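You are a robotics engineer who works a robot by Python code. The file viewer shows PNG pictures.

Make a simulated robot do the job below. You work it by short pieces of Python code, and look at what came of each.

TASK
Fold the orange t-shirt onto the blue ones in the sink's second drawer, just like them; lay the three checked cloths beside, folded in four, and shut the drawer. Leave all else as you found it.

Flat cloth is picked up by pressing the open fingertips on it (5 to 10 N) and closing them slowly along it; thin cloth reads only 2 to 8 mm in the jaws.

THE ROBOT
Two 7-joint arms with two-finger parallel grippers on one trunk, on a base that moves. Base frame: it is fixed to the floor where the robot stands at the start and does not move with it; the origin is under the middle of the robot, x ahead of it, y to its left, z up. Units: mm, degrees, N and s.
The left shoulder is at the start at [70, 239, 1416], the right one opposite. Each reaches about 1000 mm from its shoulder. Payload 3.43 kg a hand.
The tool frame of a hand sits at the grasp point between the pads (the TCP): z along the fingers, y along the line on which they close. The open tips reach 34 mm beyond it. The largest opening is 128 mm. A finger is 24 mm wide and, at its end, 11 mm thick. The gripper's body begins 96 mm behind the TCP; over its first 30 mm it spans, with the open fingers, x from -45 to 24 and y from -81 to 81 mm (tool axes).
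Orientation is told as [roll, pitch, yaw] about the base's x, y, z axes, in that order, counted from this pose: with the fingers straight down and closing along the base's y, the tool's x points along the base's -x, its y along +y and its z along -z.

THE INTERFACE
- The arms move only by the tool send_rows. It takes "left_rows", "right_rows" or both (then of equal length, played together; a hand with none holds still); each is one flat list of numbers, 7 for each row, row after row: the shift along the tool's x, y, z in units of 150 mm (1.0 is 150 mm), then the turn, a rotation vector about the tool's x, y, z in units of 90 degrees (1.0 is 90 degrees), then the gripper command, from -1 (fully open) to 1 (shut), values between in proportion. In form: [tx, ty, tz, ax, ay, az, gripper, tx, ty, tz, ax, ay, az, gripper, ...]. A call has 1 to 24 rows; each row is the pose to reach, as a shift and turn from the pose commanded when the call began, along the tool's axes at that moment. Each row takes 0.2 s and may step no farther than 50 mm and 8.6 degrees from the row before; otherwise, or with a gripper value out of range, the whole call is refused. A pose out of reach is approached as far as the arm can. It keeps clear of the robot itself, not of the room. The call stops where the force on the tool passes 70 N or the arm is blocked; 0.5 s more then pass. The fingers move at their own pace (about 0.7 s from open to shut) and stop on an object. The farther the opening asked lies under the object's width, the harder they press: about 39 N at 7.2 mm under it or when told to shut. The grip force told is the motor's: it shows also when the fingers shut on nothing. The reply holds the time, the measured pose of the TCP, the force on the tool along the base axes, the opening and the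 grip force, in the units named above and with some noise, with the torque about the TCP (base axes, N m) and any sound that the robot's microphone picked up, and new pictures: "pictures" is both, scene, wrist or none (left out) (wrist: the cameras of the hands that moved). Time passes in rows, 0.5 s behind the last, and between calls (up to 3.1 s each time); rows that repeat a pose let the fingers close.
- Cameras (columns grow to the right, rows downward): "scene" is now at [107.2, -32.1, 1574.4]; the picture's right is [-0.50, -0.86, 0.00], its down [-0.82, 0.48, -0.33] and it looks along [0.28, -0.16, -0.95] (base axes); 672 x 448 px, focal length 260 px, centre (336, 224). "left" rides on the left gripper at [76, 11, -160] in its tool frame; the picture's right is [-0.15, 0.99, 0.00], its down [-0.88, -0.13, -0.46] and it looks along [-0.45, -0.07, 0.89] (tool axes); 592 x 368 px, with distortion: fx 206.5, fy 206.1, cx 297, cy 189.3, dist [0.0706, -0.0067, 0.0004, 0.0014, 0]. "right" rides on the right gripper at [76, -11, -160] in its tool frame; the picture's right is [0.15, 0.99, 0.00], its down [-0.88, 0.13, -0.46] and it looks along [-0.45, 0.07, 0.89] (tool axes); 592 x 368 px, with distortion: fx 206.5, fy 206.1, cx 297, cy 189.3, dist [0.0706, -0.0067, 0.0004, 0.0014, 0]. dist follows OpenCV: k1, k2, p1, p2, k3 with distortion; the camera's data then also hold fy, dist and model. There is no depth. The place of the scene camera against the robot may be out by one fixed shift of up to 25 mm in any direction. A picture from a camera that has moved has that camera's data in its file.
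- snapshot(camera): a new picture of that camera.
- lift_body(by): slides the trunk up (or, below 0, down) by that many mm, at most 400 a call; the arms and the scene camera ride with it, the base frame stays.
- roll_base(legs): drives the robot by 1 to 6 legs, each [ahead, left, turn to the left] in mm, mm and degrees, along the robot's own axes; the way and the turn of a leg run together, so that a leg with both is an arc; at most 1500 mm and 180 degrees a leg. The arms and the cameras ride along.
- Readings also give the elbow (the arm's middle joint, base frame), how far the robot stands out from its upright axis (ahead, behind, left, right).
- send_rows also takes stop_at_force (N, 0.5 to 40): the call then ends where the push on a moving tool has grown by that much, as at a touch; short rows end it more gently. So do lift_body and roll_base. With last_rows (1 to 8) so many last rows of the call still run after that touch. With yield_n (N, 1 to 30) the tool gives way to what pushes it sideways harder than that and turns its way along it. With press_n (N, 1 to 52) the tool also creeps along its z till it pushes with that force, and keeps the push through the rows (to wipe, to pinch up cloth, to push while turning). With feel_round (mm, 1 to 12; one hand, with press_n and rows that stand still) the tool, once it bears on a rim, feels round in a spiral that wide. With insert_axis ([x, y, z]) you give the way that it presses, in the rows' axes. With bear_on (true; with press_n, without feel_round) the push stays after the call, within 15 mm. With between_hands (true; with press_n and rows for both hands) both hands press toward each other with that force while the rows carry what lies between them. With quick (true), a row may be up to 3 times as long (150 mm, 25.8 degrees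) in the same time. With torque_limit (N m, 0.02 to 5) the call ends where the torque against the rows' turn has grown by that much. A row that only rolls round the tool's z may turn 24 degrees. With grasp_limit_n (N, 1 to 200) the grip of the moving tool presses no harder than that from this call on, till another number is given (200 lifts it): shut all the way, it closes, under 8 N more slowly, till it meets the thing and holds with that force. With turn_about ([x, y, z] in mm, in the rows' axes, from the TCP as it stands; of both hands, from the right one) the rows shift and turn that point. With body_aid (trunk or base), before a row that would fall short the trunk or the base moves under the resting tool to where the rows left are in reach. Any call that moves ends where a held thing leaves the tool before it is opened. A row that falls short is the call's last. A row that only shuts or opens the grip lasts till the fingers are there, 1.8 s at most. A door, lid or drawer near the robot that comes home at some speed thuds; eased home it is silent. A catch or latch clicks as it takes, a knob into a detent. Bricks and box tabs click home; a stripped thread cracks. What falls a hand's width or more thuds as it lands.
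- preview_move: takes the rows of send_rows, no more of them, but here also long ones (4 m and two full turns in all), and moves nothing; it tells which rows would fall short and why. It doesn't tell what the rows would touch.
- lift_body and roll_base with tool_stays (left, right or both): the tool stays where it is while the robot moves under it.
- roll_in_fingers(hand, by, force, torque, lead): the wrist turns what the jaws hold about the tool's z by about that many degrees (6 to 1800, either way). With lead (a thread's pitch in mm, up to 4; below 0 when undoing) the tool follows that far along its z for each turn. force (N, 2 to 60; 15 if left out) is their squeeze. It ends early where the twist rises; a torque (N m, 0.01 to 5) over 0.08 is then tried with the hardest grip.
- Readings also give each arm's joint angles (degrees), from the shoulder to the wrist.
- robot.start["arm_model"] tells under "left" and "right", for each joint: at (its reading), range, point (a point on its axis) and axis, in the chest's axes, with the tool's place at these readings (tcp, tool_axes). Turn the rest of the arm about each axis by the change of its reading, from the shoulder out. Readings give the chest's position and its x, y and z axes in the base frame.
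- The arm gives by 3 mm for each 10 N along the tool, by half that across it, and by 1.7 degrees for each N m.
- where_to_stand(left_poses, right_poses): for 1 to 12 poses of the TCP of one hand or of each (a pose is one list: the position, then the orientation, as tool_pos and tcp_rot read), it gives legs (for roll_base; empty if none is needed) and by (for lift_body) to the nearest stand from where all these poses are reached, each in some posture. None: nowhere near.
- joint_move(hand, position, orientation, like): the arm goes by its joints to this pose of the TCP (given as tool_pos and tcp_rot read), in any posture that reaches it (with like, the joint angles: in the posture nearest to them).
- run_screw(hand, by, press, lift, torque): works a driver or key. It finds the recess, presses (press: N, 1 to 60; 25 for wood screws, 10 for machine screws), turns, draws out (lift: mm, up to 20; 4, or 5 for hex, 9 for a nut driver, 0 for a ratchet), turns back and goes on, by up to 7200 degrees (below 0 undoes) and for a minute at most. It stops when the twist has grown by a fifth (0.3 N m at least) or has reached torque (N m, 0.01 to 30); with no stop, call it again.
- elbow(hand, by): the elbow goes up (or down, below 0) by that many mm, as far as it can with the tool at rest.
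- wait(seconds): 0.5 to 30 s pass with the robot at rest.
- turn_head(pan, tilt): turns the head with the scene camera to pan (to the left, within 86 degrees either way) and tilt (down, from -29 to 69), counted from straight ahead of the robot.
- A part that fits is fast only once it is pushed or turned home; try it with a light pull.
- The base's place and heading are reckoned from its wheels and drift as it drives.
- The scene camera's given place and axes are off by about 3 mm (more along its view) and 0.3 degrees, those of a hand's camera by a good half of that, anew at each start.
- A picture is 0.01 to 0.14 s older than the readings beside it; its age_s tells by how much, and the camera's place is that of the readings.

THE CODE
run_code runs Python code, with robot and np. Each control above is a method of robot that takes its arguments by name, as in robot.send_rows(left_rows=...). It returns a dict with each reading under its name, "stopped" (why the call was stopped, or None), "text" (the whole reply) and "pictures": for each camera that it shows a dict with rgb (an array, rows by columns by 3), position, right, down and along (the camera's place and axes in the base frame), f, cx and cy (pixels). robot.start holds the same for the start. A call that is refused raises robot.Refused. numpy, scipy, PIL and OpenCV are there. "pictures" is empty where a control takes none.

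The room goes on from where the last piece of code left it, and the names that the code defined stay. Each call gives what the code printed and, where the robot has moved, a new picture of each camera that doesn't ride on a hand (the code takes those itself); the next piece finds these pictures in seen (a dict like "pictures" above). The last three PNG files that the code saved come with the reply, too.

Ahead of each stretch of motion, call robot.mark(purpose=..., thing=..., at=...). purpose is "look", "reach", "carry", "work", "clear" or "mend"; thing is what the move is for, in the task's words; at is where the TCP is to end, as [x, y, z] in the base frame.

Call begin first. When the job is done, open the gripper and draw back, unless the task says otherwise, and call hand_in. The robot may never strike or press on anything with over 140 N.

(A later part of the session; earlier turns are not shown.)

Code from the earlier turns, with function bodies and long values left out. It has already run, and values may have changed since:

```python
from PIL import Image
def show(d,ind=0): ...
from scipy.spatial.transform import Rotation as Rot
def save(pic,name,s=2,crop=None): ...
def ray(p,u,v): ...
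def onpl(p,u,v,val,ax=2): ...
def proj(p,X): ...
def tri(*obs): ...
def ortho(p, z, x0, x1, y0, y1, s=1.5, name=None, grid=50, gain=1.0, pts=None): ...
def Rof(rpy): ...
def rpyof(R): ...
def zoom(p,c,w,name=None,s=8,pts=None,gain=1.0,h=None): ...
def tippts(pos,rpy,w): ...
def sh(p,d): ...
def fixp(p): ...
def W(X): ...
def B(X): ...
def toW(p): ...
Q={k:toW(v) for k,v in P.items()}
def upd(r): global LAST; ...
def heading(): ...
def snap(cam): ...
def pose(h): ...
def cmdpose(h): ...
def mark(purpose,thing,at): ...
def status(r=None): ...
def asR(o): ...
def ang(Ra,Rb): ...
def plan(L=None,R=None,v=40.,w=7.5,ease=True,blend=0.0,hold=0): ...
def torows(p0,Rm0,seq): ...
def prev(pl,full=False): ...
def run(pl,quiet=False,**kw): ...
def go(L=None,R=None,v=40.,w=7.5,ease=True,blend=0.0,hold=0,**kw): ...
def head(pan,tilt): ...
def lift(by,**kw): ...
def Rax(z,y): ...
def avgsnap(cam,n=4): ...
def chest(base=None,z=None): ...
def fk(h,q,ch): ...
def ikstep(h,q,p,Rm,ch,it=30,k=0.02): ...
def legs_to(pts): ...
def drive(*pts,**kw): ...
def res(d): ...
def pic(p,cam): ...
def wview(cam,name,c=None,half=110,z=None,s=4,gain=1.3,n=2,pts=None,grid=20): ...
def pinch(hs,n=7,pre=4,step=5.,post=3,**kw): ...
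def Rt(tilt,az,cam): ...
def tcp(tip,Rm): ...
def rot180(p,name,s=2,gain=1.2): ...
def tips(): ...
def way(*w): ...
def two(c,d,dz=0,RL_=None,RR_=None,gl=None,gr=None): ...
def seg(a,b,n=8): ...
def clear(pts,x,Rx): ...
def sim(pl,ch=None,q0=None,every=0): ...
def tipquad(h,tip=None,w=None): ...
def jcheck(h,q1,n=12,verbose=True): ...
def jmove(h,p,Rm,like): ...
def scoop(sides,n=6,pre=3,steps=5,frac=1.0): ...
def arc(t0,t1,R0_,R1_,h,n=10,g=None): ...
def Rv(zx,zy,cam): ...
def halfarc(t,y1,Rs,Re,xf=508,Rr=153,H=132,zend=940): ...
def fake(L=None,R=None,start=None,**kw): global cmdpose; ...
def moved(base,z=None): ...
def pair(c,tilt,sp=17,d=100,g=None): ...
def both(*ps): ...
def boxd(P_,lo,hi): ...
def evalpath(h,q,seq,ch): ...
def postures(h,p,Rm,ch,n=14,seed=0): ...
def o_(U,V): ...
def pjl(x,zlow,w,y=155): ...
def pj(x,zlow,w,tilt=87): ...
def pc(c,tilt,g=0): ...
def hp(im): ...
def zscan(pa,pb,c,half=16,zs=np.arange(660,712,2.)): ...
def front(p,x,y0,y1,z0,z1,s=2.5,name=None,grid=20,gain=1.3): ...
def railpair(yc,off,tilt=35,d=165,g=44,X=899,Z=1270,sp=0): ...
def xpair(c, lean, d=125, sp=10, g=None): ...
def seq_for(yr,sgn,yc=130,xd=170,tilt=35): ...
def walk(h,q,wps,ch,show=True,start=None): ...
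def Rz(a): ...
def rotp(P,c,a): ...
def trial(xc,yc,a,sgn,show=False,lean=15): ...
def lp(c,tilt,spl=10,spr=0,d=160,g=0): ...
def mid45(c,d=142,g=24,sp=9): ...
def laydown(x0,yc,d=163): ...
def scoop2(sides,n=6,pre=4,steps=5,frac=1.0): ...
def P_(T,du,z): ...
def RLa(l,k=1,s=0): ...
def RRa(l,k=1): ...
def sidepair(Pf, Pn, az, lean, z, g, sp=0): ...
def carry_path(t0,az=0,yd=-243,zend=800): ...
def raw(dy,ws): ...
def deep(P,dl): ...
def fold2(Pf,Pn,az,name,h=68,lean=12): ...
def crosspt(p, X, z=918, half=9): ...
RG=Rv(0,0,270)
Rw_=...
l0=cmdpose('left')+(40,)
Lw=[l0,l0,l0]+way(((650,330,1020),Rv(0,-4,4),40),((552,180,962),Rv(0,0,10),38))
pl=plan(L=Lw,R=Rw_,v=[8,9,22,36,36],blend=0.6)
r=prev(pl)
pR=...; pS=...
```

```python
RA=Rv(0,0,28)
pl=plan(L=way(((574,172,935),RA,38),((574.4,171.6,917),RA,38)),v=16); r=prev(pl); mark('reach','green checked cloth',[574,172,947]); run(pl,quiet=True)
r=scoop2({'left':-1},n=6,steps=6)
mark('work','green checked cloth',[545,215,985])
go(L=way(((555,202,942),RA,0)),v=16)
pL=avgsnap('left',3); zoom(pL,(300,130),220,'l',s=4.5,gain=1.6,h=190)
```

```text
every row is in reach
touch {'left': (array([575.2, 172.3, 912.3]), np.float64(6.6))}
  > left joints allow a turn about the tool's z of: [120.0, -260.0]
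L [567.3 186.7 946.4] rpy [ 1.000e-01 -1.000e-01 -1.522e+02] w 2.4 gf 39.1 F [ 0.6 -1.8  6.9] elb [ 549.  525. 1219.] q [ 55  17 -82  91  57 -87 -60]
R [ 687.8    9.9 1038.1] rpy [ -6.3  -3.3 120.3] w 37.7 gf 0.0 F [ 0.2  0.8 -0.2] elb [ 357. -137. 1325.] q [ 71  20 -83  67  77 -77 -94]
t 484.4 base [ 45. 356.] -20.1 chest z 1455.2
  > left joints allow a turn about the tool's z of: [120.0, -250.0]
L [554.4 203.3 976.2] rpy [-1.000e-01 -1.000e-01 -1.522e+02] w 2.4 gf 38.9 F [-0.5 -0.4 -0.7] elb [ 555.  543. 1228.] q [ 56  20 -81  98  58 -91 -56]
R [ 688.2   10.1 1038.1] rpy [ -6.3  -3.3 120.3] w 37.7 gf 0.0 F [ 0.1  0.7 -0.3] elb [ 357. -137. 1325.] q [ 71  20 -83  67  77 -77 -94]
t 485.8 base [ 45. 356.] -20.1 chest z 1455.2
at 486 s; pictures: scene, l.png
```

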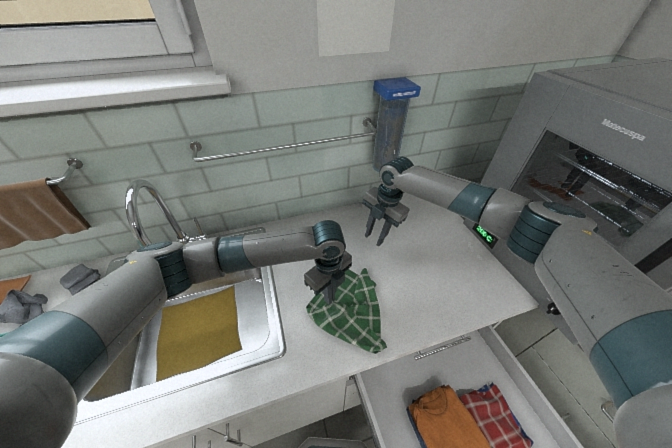

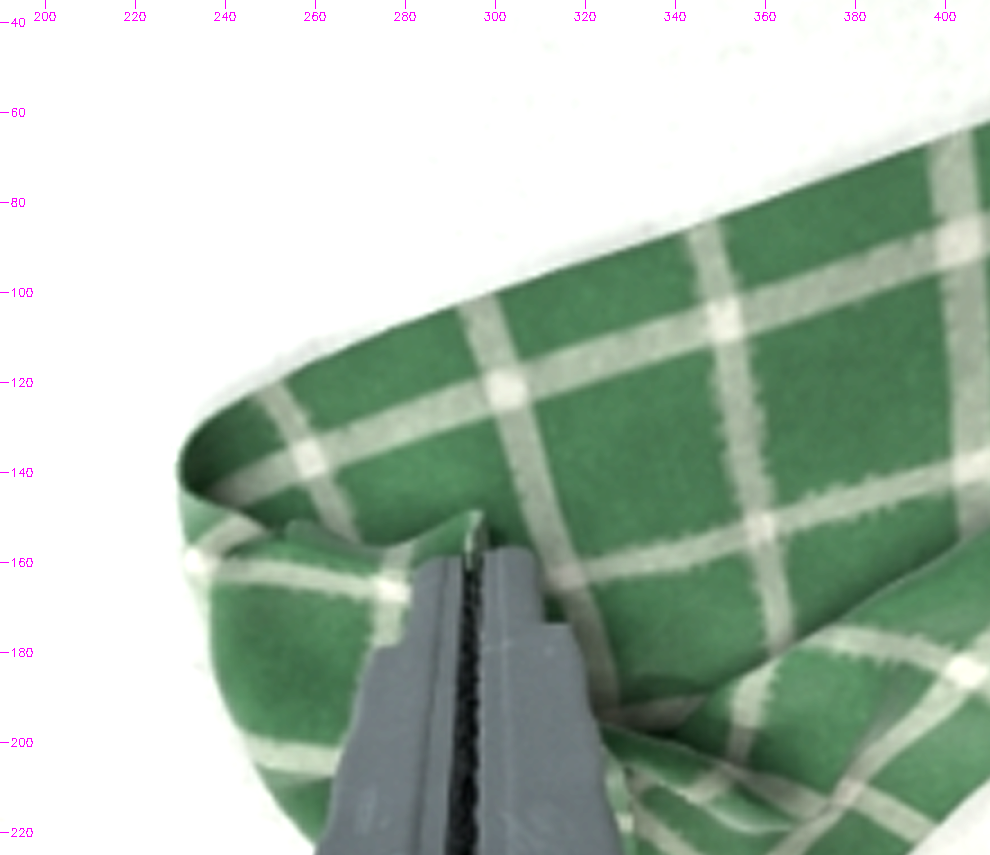

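```python
RC=Rv(0,0,306.5)
Lw=way(((535,240,985),Rv(0,-3,30),0),((515,295,995),Rv(2,-8,33),0),((503,340,965),Rv(4,-10,36),0))
Rw_=way(((688,40,1000),Rv(3,5,302),38),((675,95,985),Rv(1,2,305),38),((663,129,955),RC,38))
pl=plan(L=Lw,R=Rw_,v=24,blend=0.9); sim(pl); r=prev(pl)
if 'every row is in reach' in r['text']:
    mark('work','green checked cloth',Lw[-1][0]); run(pl)
    pR=avgsnap('right',3); pS=avgsnap('scene',4); pL=avgsnap('left',3)
    Image.fromarray(np.hstack([ortho(p,916,350,750,-20,380,s=1.3,grid=50,gain=1.5) for p in (pS,pR,pL)])).save('o.png'); ortho(pR,912.5,590,730,60,200,s=5,grid=20,gain=1.4,name='z',pts=tipquad('right'))
```

```text
l 8 [501. 346. 998.] err 0 0 elb [ 519.  723. 1229.] sw 404 [ 47  43 -78 128  48 -84 -44]
  max err 1 clear {'tap': 88}
r 8 [663. 129. 989.] err 0 0 elb [ 393.  -62. 1298.] sw 674 [ 69   9 -90  68  71 -79 -86]
  max err 0 clear {}
  arm-arm axis dist 196
every row is in reach
  > left joints allow a turn about the tool's z of: [170.0, -250.0]
  > right joints allow a turn about the tool's z of: [290.0, -80.0]
L [499.6 345.6 997.9] rpy [  10.4   -2.6 -143.9] w 2.4 gf 39.7 F [-0.5  0.   0.1] elb [ 516.  723. 1228.] q [ 46  43 -78 128  48 -85 -43]
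R [663.4 130.7 988.8] rpy [1.000e-01 2.000e-01 1.264e+02] w 37.7 gf 0.1 F [-0.3  0.4  0.9] elb [ 391.  -62. 1300.] q [ 69   9 -90  69  71 -79 -85]
t 489.0 base [ 45. 356.] -20.1 chest z 1454.8
at 489 s; pictures: scene, o.png, z.png
```

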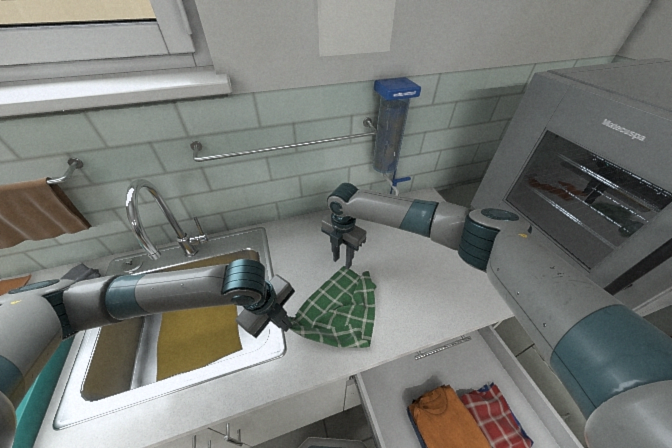

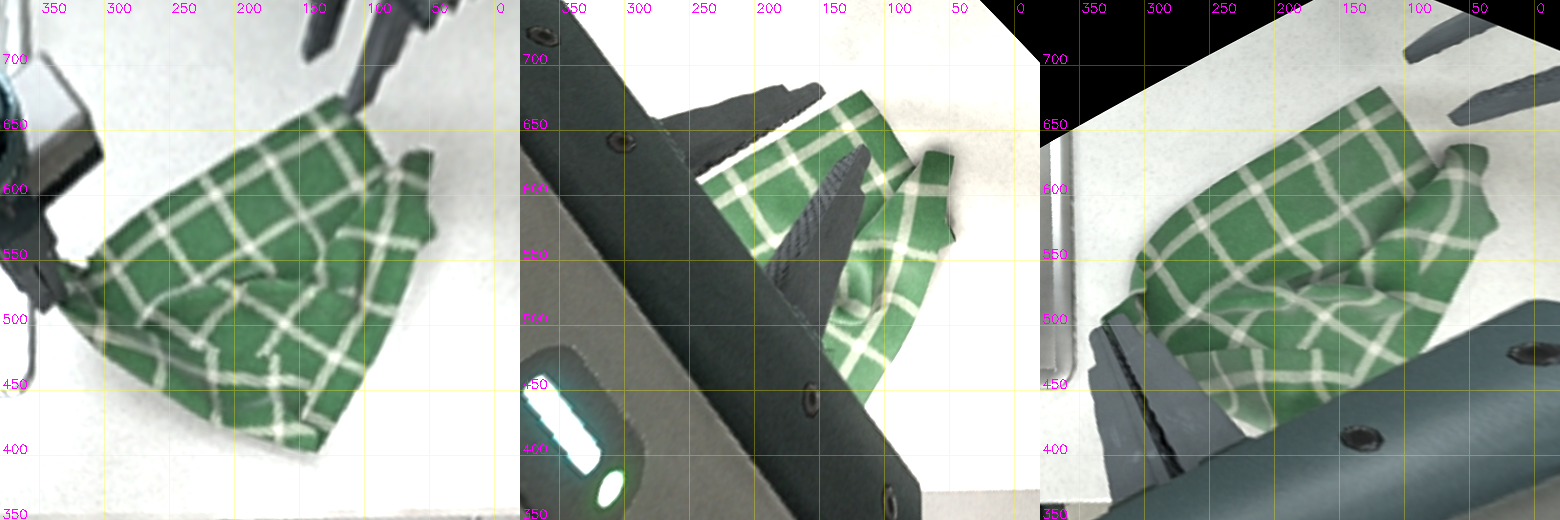

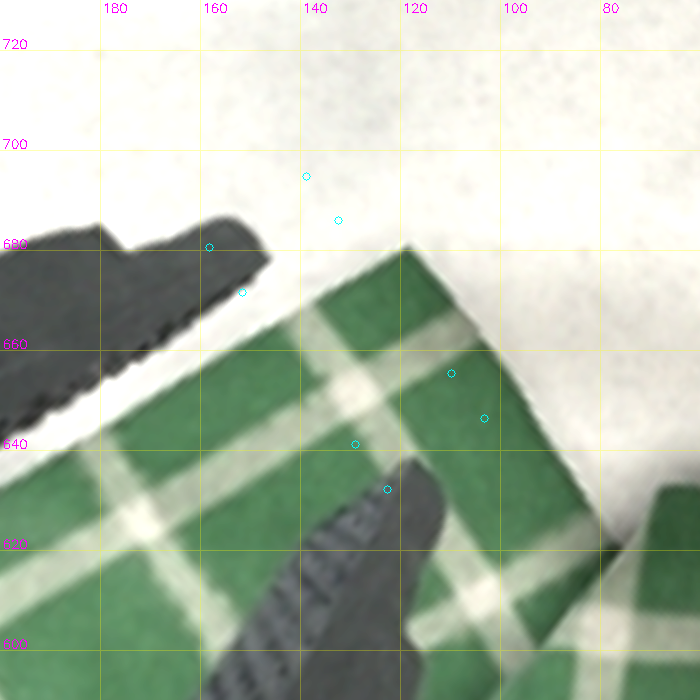

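```python
RC=Rv(0,0,302)
mark('reach','green checked cloth',[660,128,946])
go(R=way(((660,128,916),RC,38)),v=18,quiet=True)
r=scoop2({'right':1},n=7,steps=6)
pR=avgsnap('right',2); zoom(pR,(300,150),130,'o',s=6,gain=1.4)
```

```text
touch {'right': (array([659.8, 128.5, 911.7]), np.float64(7.0))}
  > right joints allow a turn about the tool's z of: [290.0, -90.0]
L [499.6 345.7 997.9] rpy [  10.4   -2.6 -143.9] w 2.4 gf 39.0 F [ 0.1 -0.7 -0.1] elb [ 516.  723. 1228.] q [ 46  43 -78 128  48 -85 -43]
R [645.6 119.1 945.8] rpy [ -0.4   0.  122.3] w 5.8 gf 5.1 F [1.3 2.1 8.2] elb [ 374.  -71. 1273.] q [ 65  11 -90  69  68 -76 -81]
t 493.3 base [ 45. 356.] -20.1 chest z 1454.9
at 493 s; pictures: scene, o.png
```

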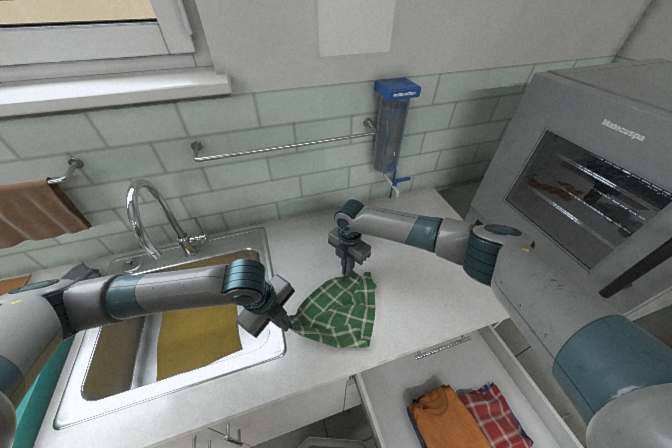

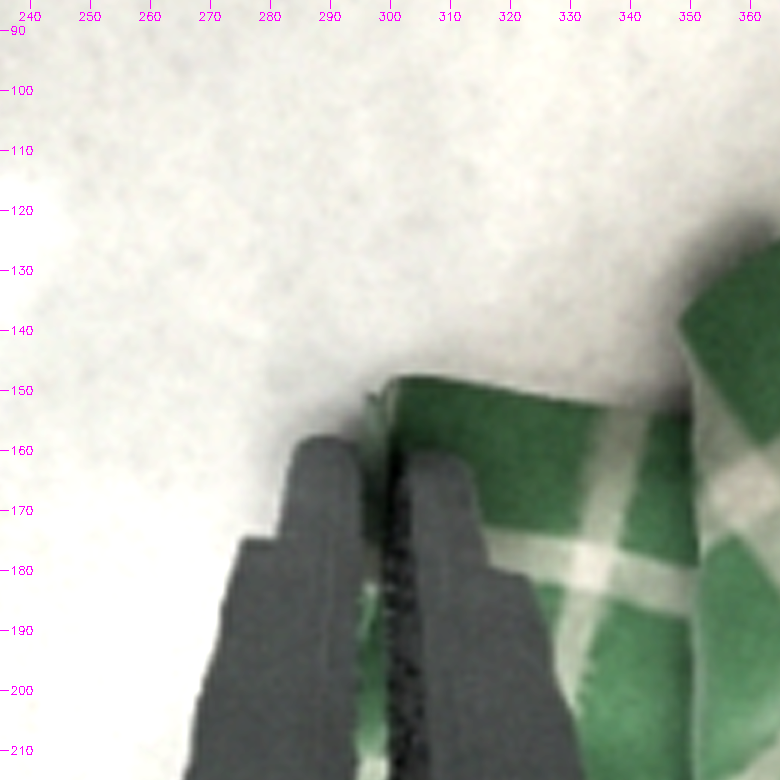

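```python
def gp(x,z,tilt,yc=160,d=291,dz=12,g=0,spl=6):
    Rl=Rot.from_euler('y',-tilt,degrees=True).as_matrix()@Rv(0,-spl,0); Rr=Rot.from_euler('y',-tilt,degrees=True).as_matrix()@Rv(0,0,270)
    return way(((x,yc+d/2,z+dz),Rl,g),((x,yc-d/2,z),Rr,g))
m1=way(((530,335,1040),Rv(8,-10,26),0),((645,78,1010),Rv(6,0,293),0))
m2=way(((600,315,1135),Rv(18,-8,10),0),((660,32,1115),Rv(16,0,278),0))
pl=plan(**both(m1,m2,gp(680,1170,24)),v=30,blend=1.2); sim(pl); r=prev(pl)
if 'every row is in reach' in r['text']:
    mark('work','green checked cloth',pl['right'][-1][0]); run(pl)
    pR=avgsnap('right',3); pS=avgsnap('scene',5); pL=avgsnap('left',3)
    front(pS,680,-60,380,900,1220,s=2.2,name='o',gain=1.6)
    Image.fromarray(np.hstack([zoom(pL,(340,150),260,None,s=2.8,gain=1.4,h=220),zoom(pR,(300,150),220,None,s=2.8,gain=1.3)])).save('z.png')
```

```text
l 11 [ 666.  309. 1213.] err 0 0 elb [ 602.  667. 1380.] sw 440 [ 77  39 -78 121  58 -96 -84]
  max err 1 clear {}
r 11 [ 666.   14. 1201.] err 0 0 elb [ 315. -203. 1377.] sw 550 [ 77  31 -77  99  63 -81 -44]
  max err 1 clear {'ovenhandle': 94}
  arm-arm axis dist 238
every row is in reach
  > left joints allow a turn about the tool's z of: [100.0, -270.0]
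  > right joints allow a turn about the tool's z of: [250.0, -130.0]
L [ 665.2  307.5 1213.6] rpy [  6.   24.2 180. ] w 2.4 gf 38.9 F [ 0.4 -1.   0.6] elb [ 599.  667. 1381.] q [ 77  39 -77 122  58 -97 -83]
R [ 666.    13.8 1199.7] rpy [-23.6   0.   89.8] w 2.4 gf 39.1 F [ 0.9  0.5 -0.1] elb [ 313. -204. 1375.] q [ 77  31 -76 100  62 -82 -43]
t 496.3 base [ 45. 356.] -20.1 chest z 1455.2
at 498 s; pictures: scene, o.png, z.png
```

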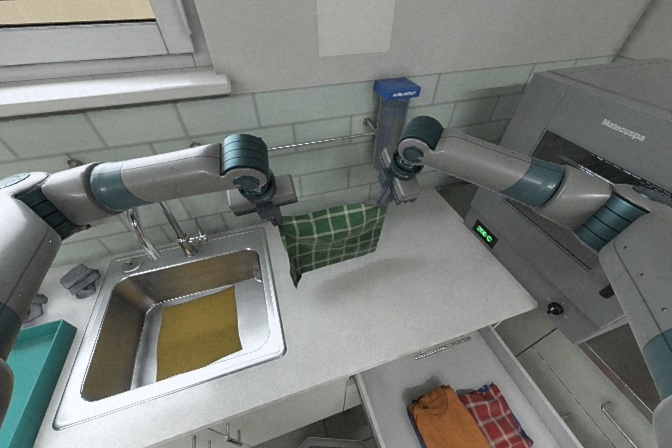

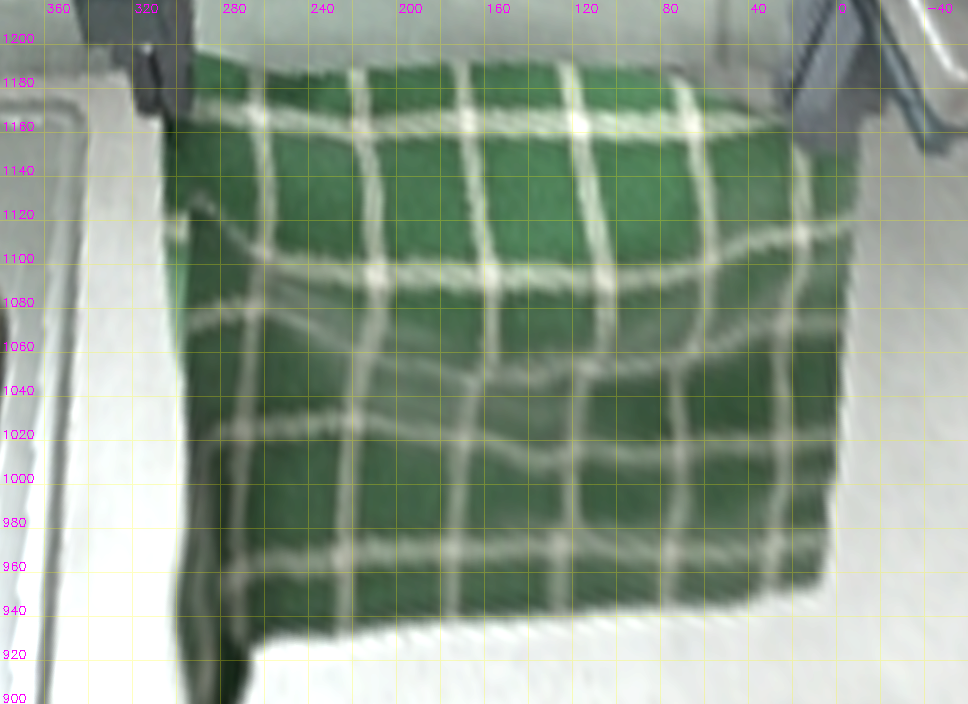

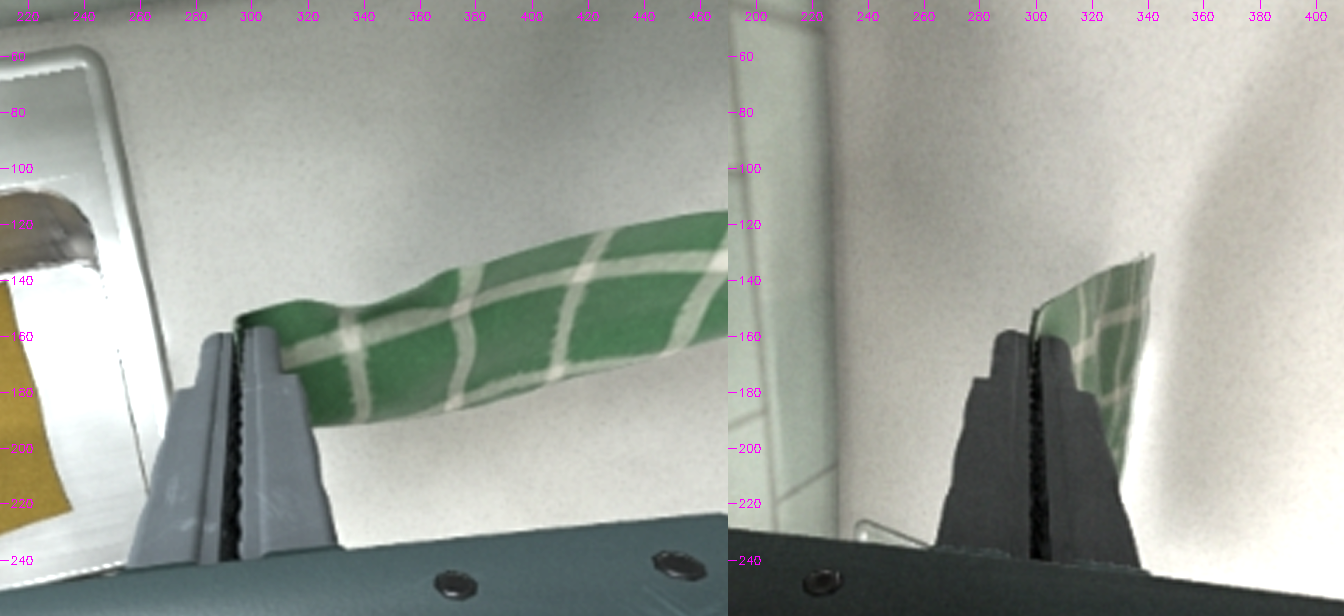

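```python
def gq(x,z,tl_,tr_,yc=160,d=294,dl=(0,12),g=0,spl=6):
    Rl=Rot.from_euler('y',-tl_,degrees=True).as_matrix()@Rv(0,-spl,0); Rr=Rot.from_euler('y',-tr_,degrees=True).as_matrix()@Rv(0,0,270)
    return way(((x+dl[0],yc+d/2,z+dl[1]),Rl,g),((x,yc-d/2,z),Rr,g))
h1=gq(700,1150,68,26,dl=(0,13))
pl=plan(**both(h1),v=20,w=8.2); q1=sim(pl); r=prev(pl)
nx=fake(**both(gq(680,1120,70,28),gq(585,1062,70,32,dl=(-4,11)),gq(490,1022,68,34,dl=(-6,10)),gq(525,1015,48,20),gq(570,985,20,0,dl=(8,8)),gq(603,926,-5,-14,dl=(13,0))),start={'left':h1[0][:2],'right':h1[1][:2]},v=24)
sim(nx,q0=q1,every=5)
if 'every row is in reach' in r['text']:
    mark('work','green checked cloth',h1[0][0]); run(pl)
    pR=avgsnap('right',3); pS=avgsnap('scene',5); pL=avgsnap('left',3)
    front(pS,700,-60,380,880,1200,s=2.2,name='o',gain=1.6)
    Image.fromarray(np.hstack([zoom(pL,(340,150),260,None,s=2.8,gain=1.4,h=220),zoom(pR,(300,150),220,None,s=2.8,gain=1.3)])).save('z.png')
```

```text
l 6 [ 669.  311. 1176.] err 0 0 elb [ 595.  636. 1322.] sw 390 [  70   34 -104  130   -2 -109  -71]
  max err 0 clear {'tap': 95}
r 6 [ 685.   13. 1181.] err 0 0 elb [ 319. -197. 1361.] sw 563 [ 75  30 -77  96  59 -78 -45]
  max err 0 clear {'ovenhandle': 94}
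  arm-arm axis dist 251
every row is in reach
l 0 [ 662.  311. 1166.] err 0 0 elb [ 592.  633. 1313.] sw 391 [  69   33 -105  130   -5 -110  -70]
l 5 [ 570.  311. 1097.] err 0 0 elb [ 489.  642. 1155.] sw 388 [  40   29  -91  131  -32 -113  -88]
l 10 [ 462.  311. 1049.] err 0 0 elb [ 377.  641. 1076.] sw 392 [  21   24  -90  130  -51 -113  -96]
l 15 [ 532.  311. 1038.] err 0 0 elb [ 429.  649. 1108.] sw 376 [  27   27  -62  133    3 -110  -98]
l 20 [612. 311. 969.] err 0 0 elb [ 462.  626. 1127.] sw 540 [  32   24  -42  101   44 -102 -113]
l 21 [619. 311. 960.] err 0 0 elb [ 467.  619. 1129.] sw 562 [  32   24  -42   97   46 -102 -116]
  max err 0 clear {'tap': 84, 'counter': 96}
r 0 [ 679.   13. 1171.] err 0 0 elb [ 313. -201. 1355.] sw 555 [ 74  31 -77  98  58 -77 -44]
r 5 [ 587.   13. 1103.] err 0 0 elb [ 239. -239. 1307.] sw 469 [ 64  40 -80 116  43 -73 -33]
r 10 [ 480.   13. 1054.] err 0 0 elb [ 156. -263. 1277.] sw 391 [ 53  49 -84 130  28 -72 -25]
r 15 [ 541.   13. 1033.] err 0 0 elb [ 258. -222. 1299.] sw 514 [ 64  37 -84 107  59 -80 -40]
r 20 [605.  13. 967.] err 0 0 elb [ 355. -117. 1286.] sw 682 [ 66  18 -86  65  76 -87 -62]
r 21 [611.  13. 959.] err 0 0 elb [ 365. -101. 1283.] sw 698 [ 66  15 -87  59  77 -88 -65]
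  max err 0 clear {'ovenhandle': 67, 'oven': 96, 'counter': 107}
  arm-arm axis dist 255
  > left joints allow a turn about the tool's z of: [140.0, -280.0]
  > right joints allow a turn about the tool's z of: [280.0, -140.0]
L [ 669.2  311.6 1175.6] rpy [   5.9   67.9 -179.9] w 2.4 gf 39.0 F [ 0.7 -1.8  2.1] elb [ 589.  640. 1316.] q [  69   34 -102  131   -3 -110  -73]
R [ 684.7   12.5 1180.2] rpy [-26.1  -0.1  89.9] w 2.4 gf 39.3 F [0.6 0.2 0.5] elb [ 315. -199. 1362.] q [ 75  30 -77  97  59 -78 -44]
t 501.1 base [ 45. 356.] -20.1 chest z 1455.2
at 504 s; pictures: scene, o.png, z.png
```

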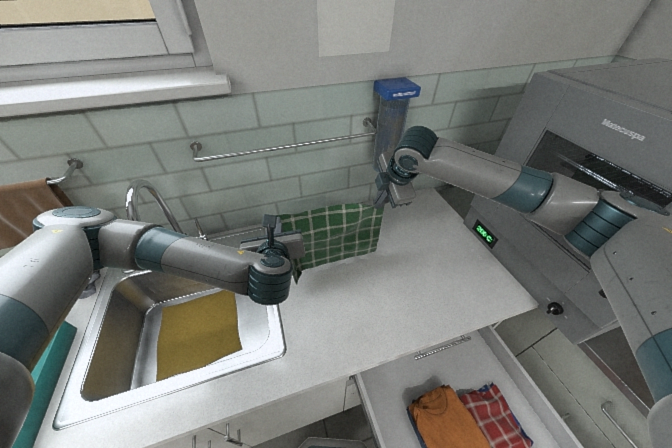

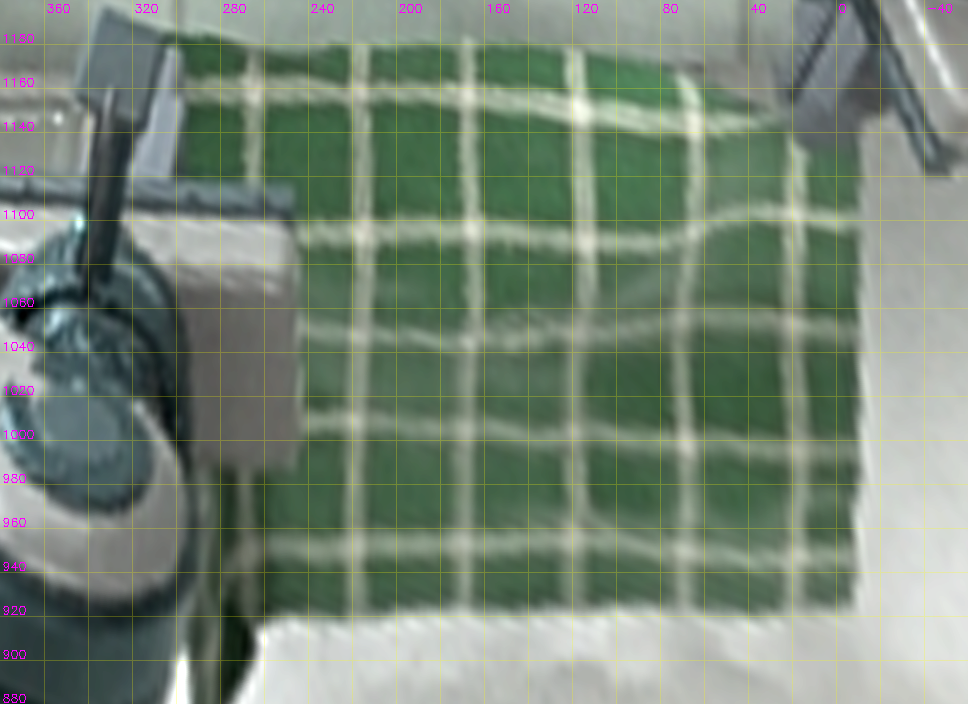

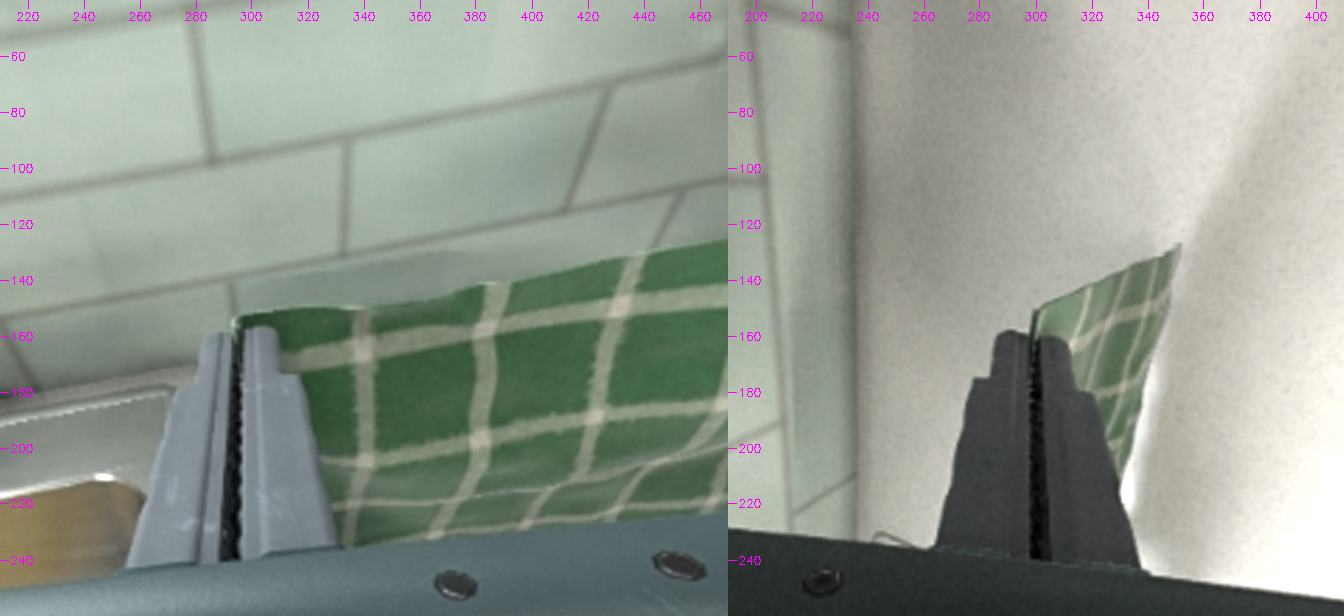

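```python
pS=avgsnap('scene',10)
zoom(pS,(305,265),70,'s',s=13,gain=2.0,pts=[[700,270,925],[700,335,925],[640,270,925],[640,300,925],[660,320,925]])
```

```text
at 509 s; pictures: s.png
```

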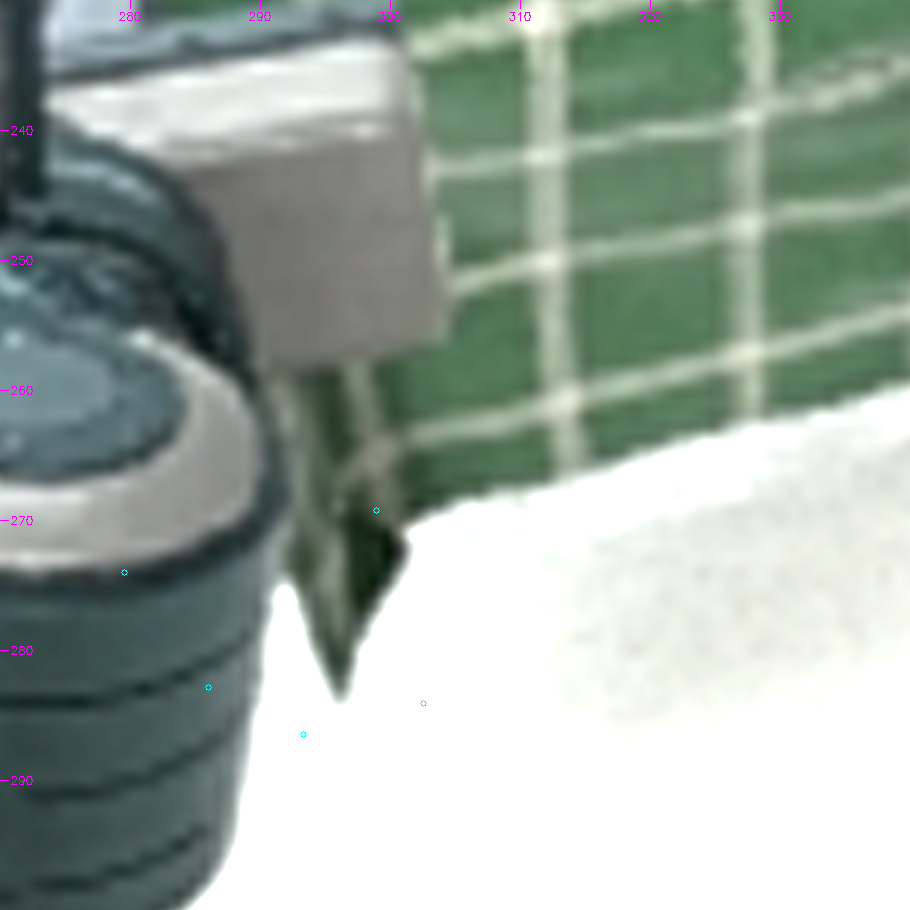

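```python
pl=plan(**both(gq(694,1128,68,28,yc=151,spl=12),gq(662,1105,68,30,yc=137,spl=18),gq(585,1058,66,32,yc=135,dl=(-4,11),spl=22),gq(488,1020,62,34,yc=135,dl=(-5,10),spl=24)),v=[14,18,24,24],blend=1.0)
sim(pl); r=prev(pl)
if 'every row is in reach' in r['text']:
    mark('work','green checked cloth',pl['right'][-1][0]); run(pl)
    pR=avgsnap('right',3); pS=avgsnap('scene',6); pL=avgsnap('left',3)
    ortho(pS,913,480,760,-80,370,s=2.4,grid=50,gain=1.6,name='o')
    Image.fromarray(np.hstack([zoom(pL,(340,150),280,None,s=2.8,gain=1.4,h=220),zoom(pR,(250,150),260,None,s=2.8,gain=1.3,h=220)])).save('z.png')
```

```text
l 13 [ 456.  296. 1045.] err 0 0 elb [ 507.  627. 1170.] sw 358 [  46   28 -118  136  -34 -110  -69]
  max err 1 clear {'tap': 94}
r 13 [ 469.  -12. 1048.] err 0 0 elb [ 128. -275. 1283.] sw 391 [ 51  53 -82 130  27 -69 -27]
  max err 1 clear {'ovenhandle': 64, 'oven': 92}
  arm-arm axis dist 264
every row is in reach
  > left joints allow a turn about the tool's z of: [110.0, -330.0]
  > right joints allow a turn about the tool's z of: [280.0, -190.0]
L [ 455.   296.2 1044.4] rpy [ 23.7  62.4 179.5] w 2.4 gf 38.9 F [ 0.1 -0.4  3.1] elb [ 463.  666. 1142.] q [  36   31 -107  136  -39 -103  -78]
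R [ 469.1  -12.9 1048.9] rpy [-33.9   0.   90.3] w 2.4 gf 38.8 F [1.6 0.7 0.5] elb [ 127. -275. 1286.] q [ 52  54 -83 130  28 -69 -27]
t 516.0 base [ 45. 356.] -20.1 chest z 1455.7
at 516 s; pictures: scene, o.png, z.png
```

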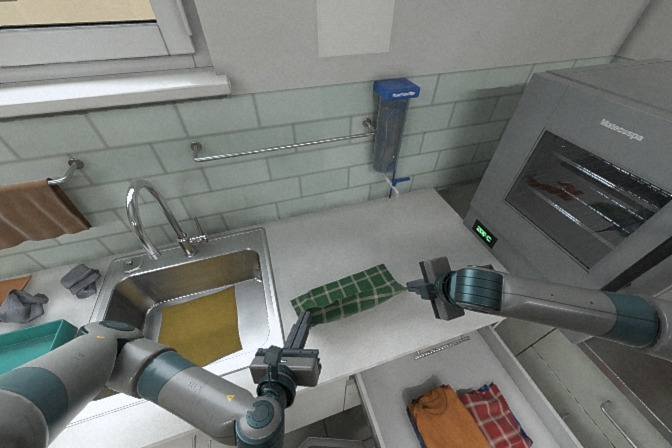

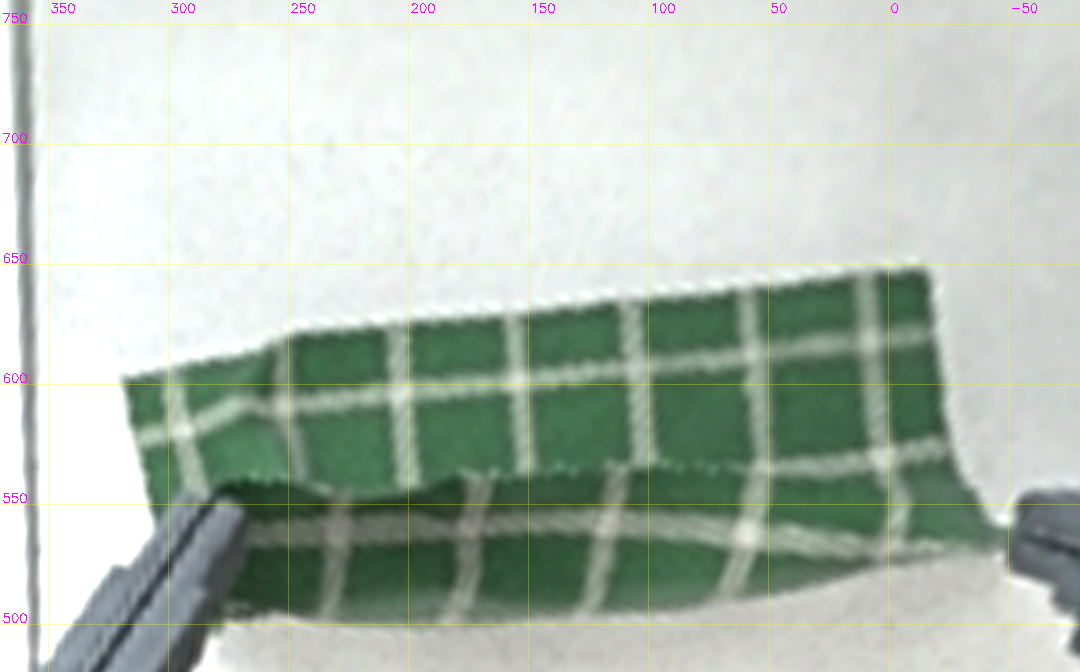

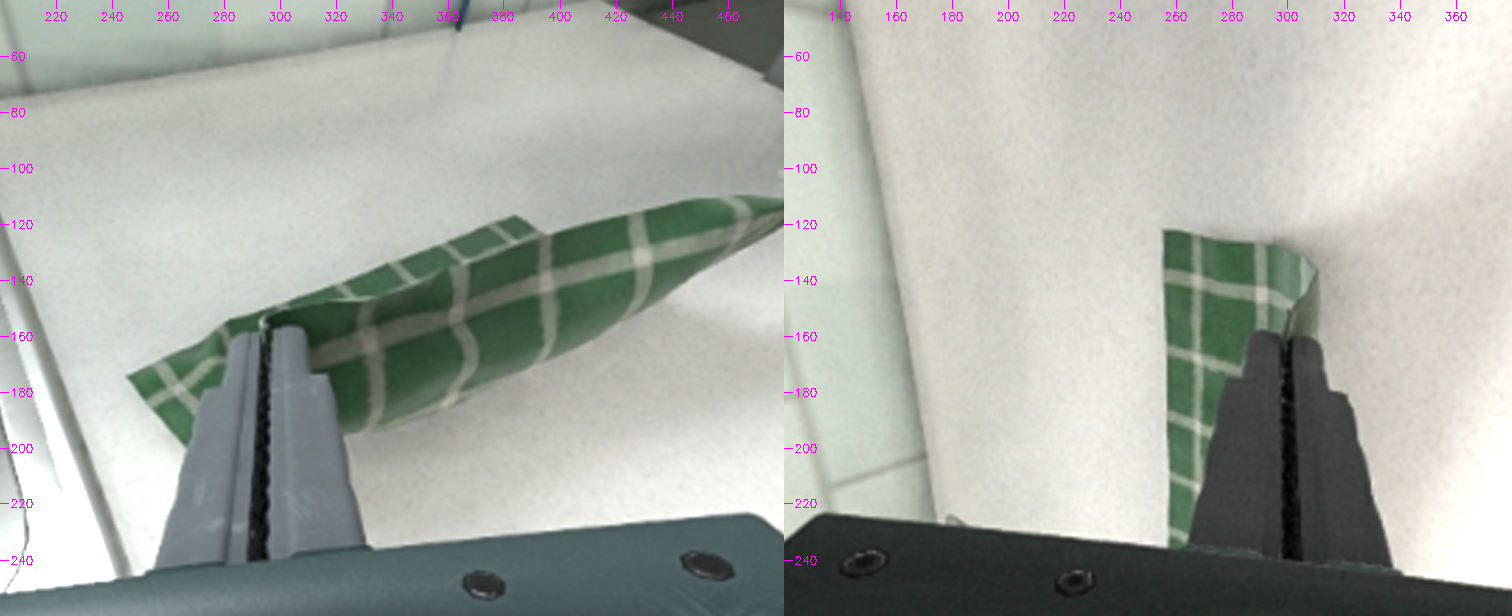

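```python
D=onpl(pL,245.5,174,912); Bc=onpl(pR,255.5,122,912); print(D.round(1),Bc.round(1))
D=(D+[605,320,912])/2
v_=(D-Bc); v_[2]=0; Wd=np.linalg.norm(v_); v_/=Wd; u_=np.array([v_[1],-v_[0],0]); az=np.degrees(np.arctan2(u_[1],u_[0])); print(Wd,az)
TL=D-29*v_-16*u_; TR=Bc+17*v_-30*u_; print(TL,TR,np.linalg.norm(TL-TR))
def RLg(t,s,k): return Rz(az*k)@Rot.from_euler('y',-t,degrees=True).as_matrix()@Rv(0,-s,0)
def RRg(t,k): return Rz(az*k)@Rv(t,0,270)
Lw=way((P_(TL,-100,1023),RLg(46,20,.4),0),(P_(TL,-66,1006),RLg(28,14,.8),0),(P_(TL,-28,970),RLg(10,9,1),0),(P_(TL,0,925),RLg(-4,6,1),0))
Rw_=way((P_(TR,-96,1011),RRg(18,.4),0),(P_(TR,-58,998),RRg(4,.8),0),(P_(TR,-25,966),RRg(-7,1),0),(P_(TR,0,925),RRg(-13,1),0))
pl=plan(L=Lw,R=Rw_,v=20,blend=0.9); sim(pl); r=prev(pl)
if 'every row is in reach' in r['text']:
    mark('work','green checked cloth',Rw_[-1][0]); run(pl)
    pR=avgsnap('right',3); pS=avgsnap('scene',6); pL=avgsnap('left',3)
    Image.fromarray(np.vstack([ortho(p,914,450,700,-70,370,s=2.0,grid=50,gain=1.5) for p in(pS,pL)])).save('o.png')
    Image.fromarray(np.hstack([zoom(pL,(320,150),160,None,s=4,gain=1.5),zoom(pR,(320,150),160,None,s=4,gain=1.3)])).save('z.png')
```

```text
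[604.9 315.2 912. ] [647.9 -17.7 912. ]
337.98257898075383 7.308788758117456
[592.76897247 286.78087474 912.        ] [616.02779997  -4.61036289 912.        ] 292.3180227564701
l 11 [595. 291. 959.] err 0 0 elb [ 515.  643. 1187.] sw 547 [ 43  30 -64 100  56 -89 -94]
  max err 0 clear {}
r 11 [624.  -4. 958.] err 0 0 elb [ 369.  -96. 1292.] sw 709 [ 67  14 -89  56  78 -86 -74]
  max err 0 clear {'ovenhandle': 66, 'oven': 90, 'counter': 107}
  arm-arm axis dist 253
every row is in reach
  > left joints allow a turn about the tool's z of: [90.0, -300.0]
  > right joints allow a turn about the tool's z of: [250.0, -90.0]
L [594.5 291.4 958. ] rpy [   6.3   -4.5 -172.9] w 2.4 gf 39.2 F [-0.2  0.7  0.6] elb [ 517.  647. 1191.] q [ 44  31 -65 101  57 -88 -93]
R [624.6  -3.5 957.2] rpy [12.7  0.1 97. ] w 2.4 gf 39.1 F [-0.4  0.6  0.4] elb [ 364. -101. 1288.] q [ 66  15 -87  58  76 -87 -73]
t 519.9 base [ 45. 356.] -20.1 chest z 1455.7
at 520 s; pictures: scene, o.png, z.png
```

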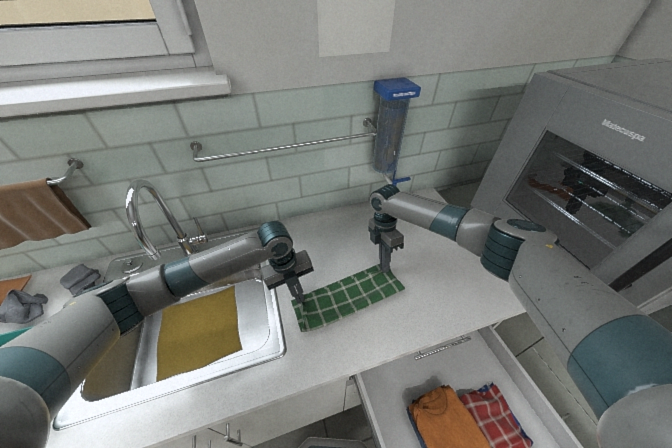

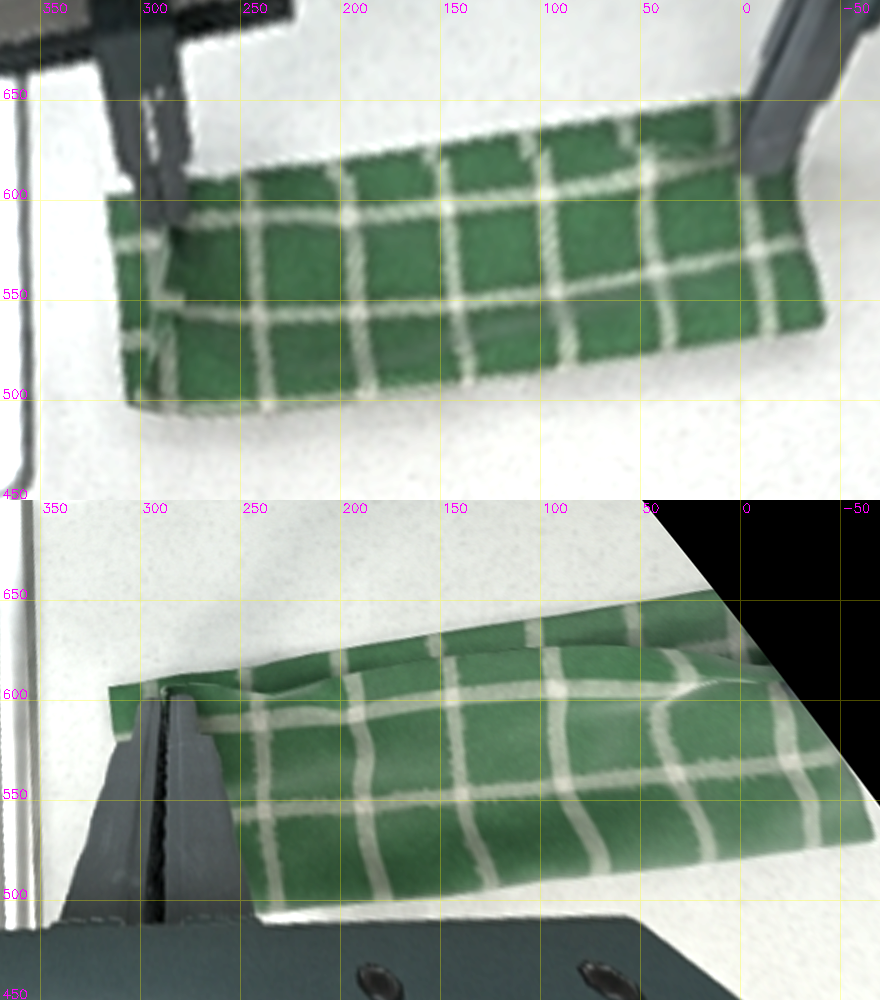

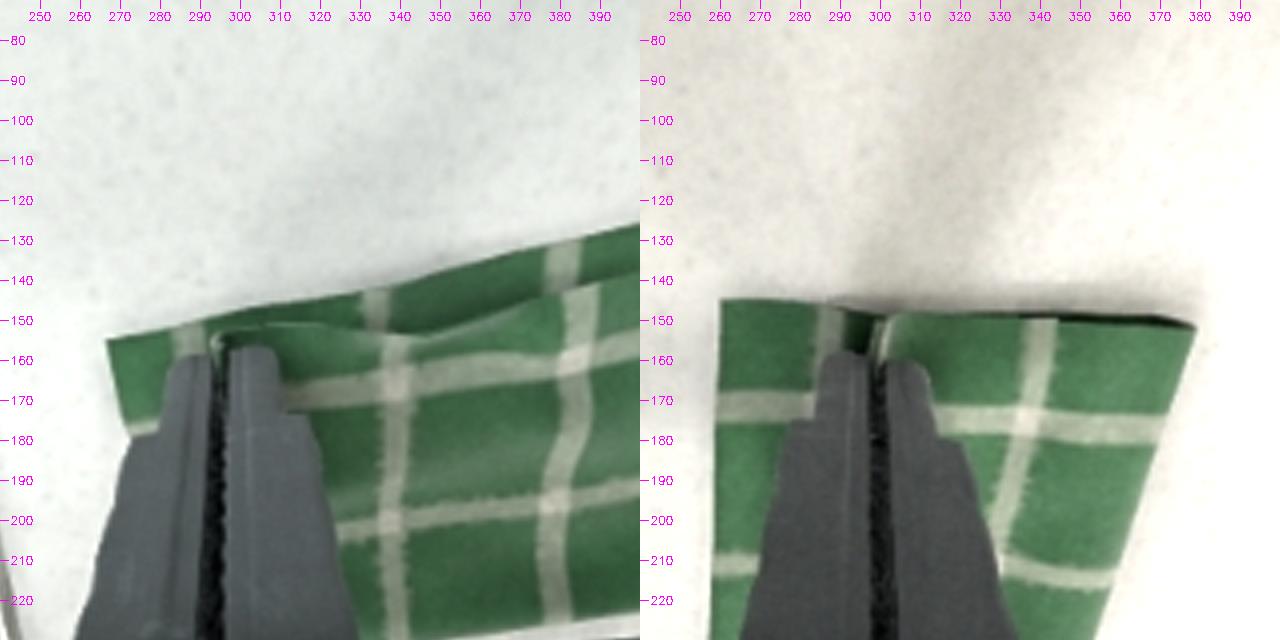

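```python
tl,tr=tips(); Rl=pose('left')[1]; Rr=pose('right')[1]
Lw=way((tl+17*v_+3*u_+[0,0,-3],Rl,28),(tl+32*v_+3*u_+[0,0,-2],Rl,26),(tl+34*v_+[0,0,40],Rl,30),((600,360,1010),Rv(6,-8,15),36),((590,420,1060),Rv(14,-10,25),40))
RE=Rz(az)@Rv(0,2.2,180)
Rw_=way((tr+20*u_+[0,0,-3],RRg(-11,1),28),(tr+36*u_+[0,0,-2],RRg(-6,1),26),(tr+38*u_+[0,0,38],RRg(-2,1),30),((620,-10,975),Rv(0,1,232),36),((592.5,-15,955),RE,38))
pl=plan(L=Lw,R=Rw_,v=[7,10,22,30,30],w=8.2,blend=0.5); sim(pl); r=prev(pl)
if 'every row is in reach' in r['text']:
    mark('reach','green checked cloth',Rw_[-1][0]); run(pl)
    pR=avgsnap('right',3); pS=avgsnap('scene',6); pL=avgsnap('left',3)
    Image.fromarray(np.vstack([ortho(p,914,450,700,-70,370,s=2.0,grid=50,gain=1.5) for p in(pS,pL)])).save('o.png')
    ortho(pR,913,510,680,-70,70,s=4.5,grid=20,gain=1.4,name='z',pts=tipquad('right'))
```

```text
l 18 [ 582.  426. 1093.] err 0 0 elb [ 490.  796. 1256.] sw 370 [ 41  53 -55 134  51 -93 -68]
  max err 0 clear {'tap': 110}
r 18 [593. -16. 989.] err 0 0 elb [ 293. -175. 1266.] sw 623 [ 60  28 -76  82  66 -85  24]
  max err 0 clear {'counter': 107}
  arm-arm axis dist 257
every row is in reach
  > left joints allow a turn about the tool's z of: [110.0, -260.0]
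  > right joints allow a turn about the tool's z of: [200.0, -200.0]
L [ 581.4  425.1 1092.7] rpy [  14.7    8.6 -153.8] w 39.4 gf 0.1 F [ 0.7 -0.4  0.1] elb [ 488.  796. 1259.] q [ 41  53 -56 134  51 -93 -67]
R [593.6 -16.5 989.8] rpy [2.1 0.3 7.4] w 36.4 gf 0.1 F [0.1 0.8 0. ] elb [ 293. -177. 1272.] q [ 61  28 -77  82  67 -84  25]
t 524.5 base [ 45. 356.] -20.1 chest z 1455.8
at 525 s; pictures: scene, o.png, z.png
```

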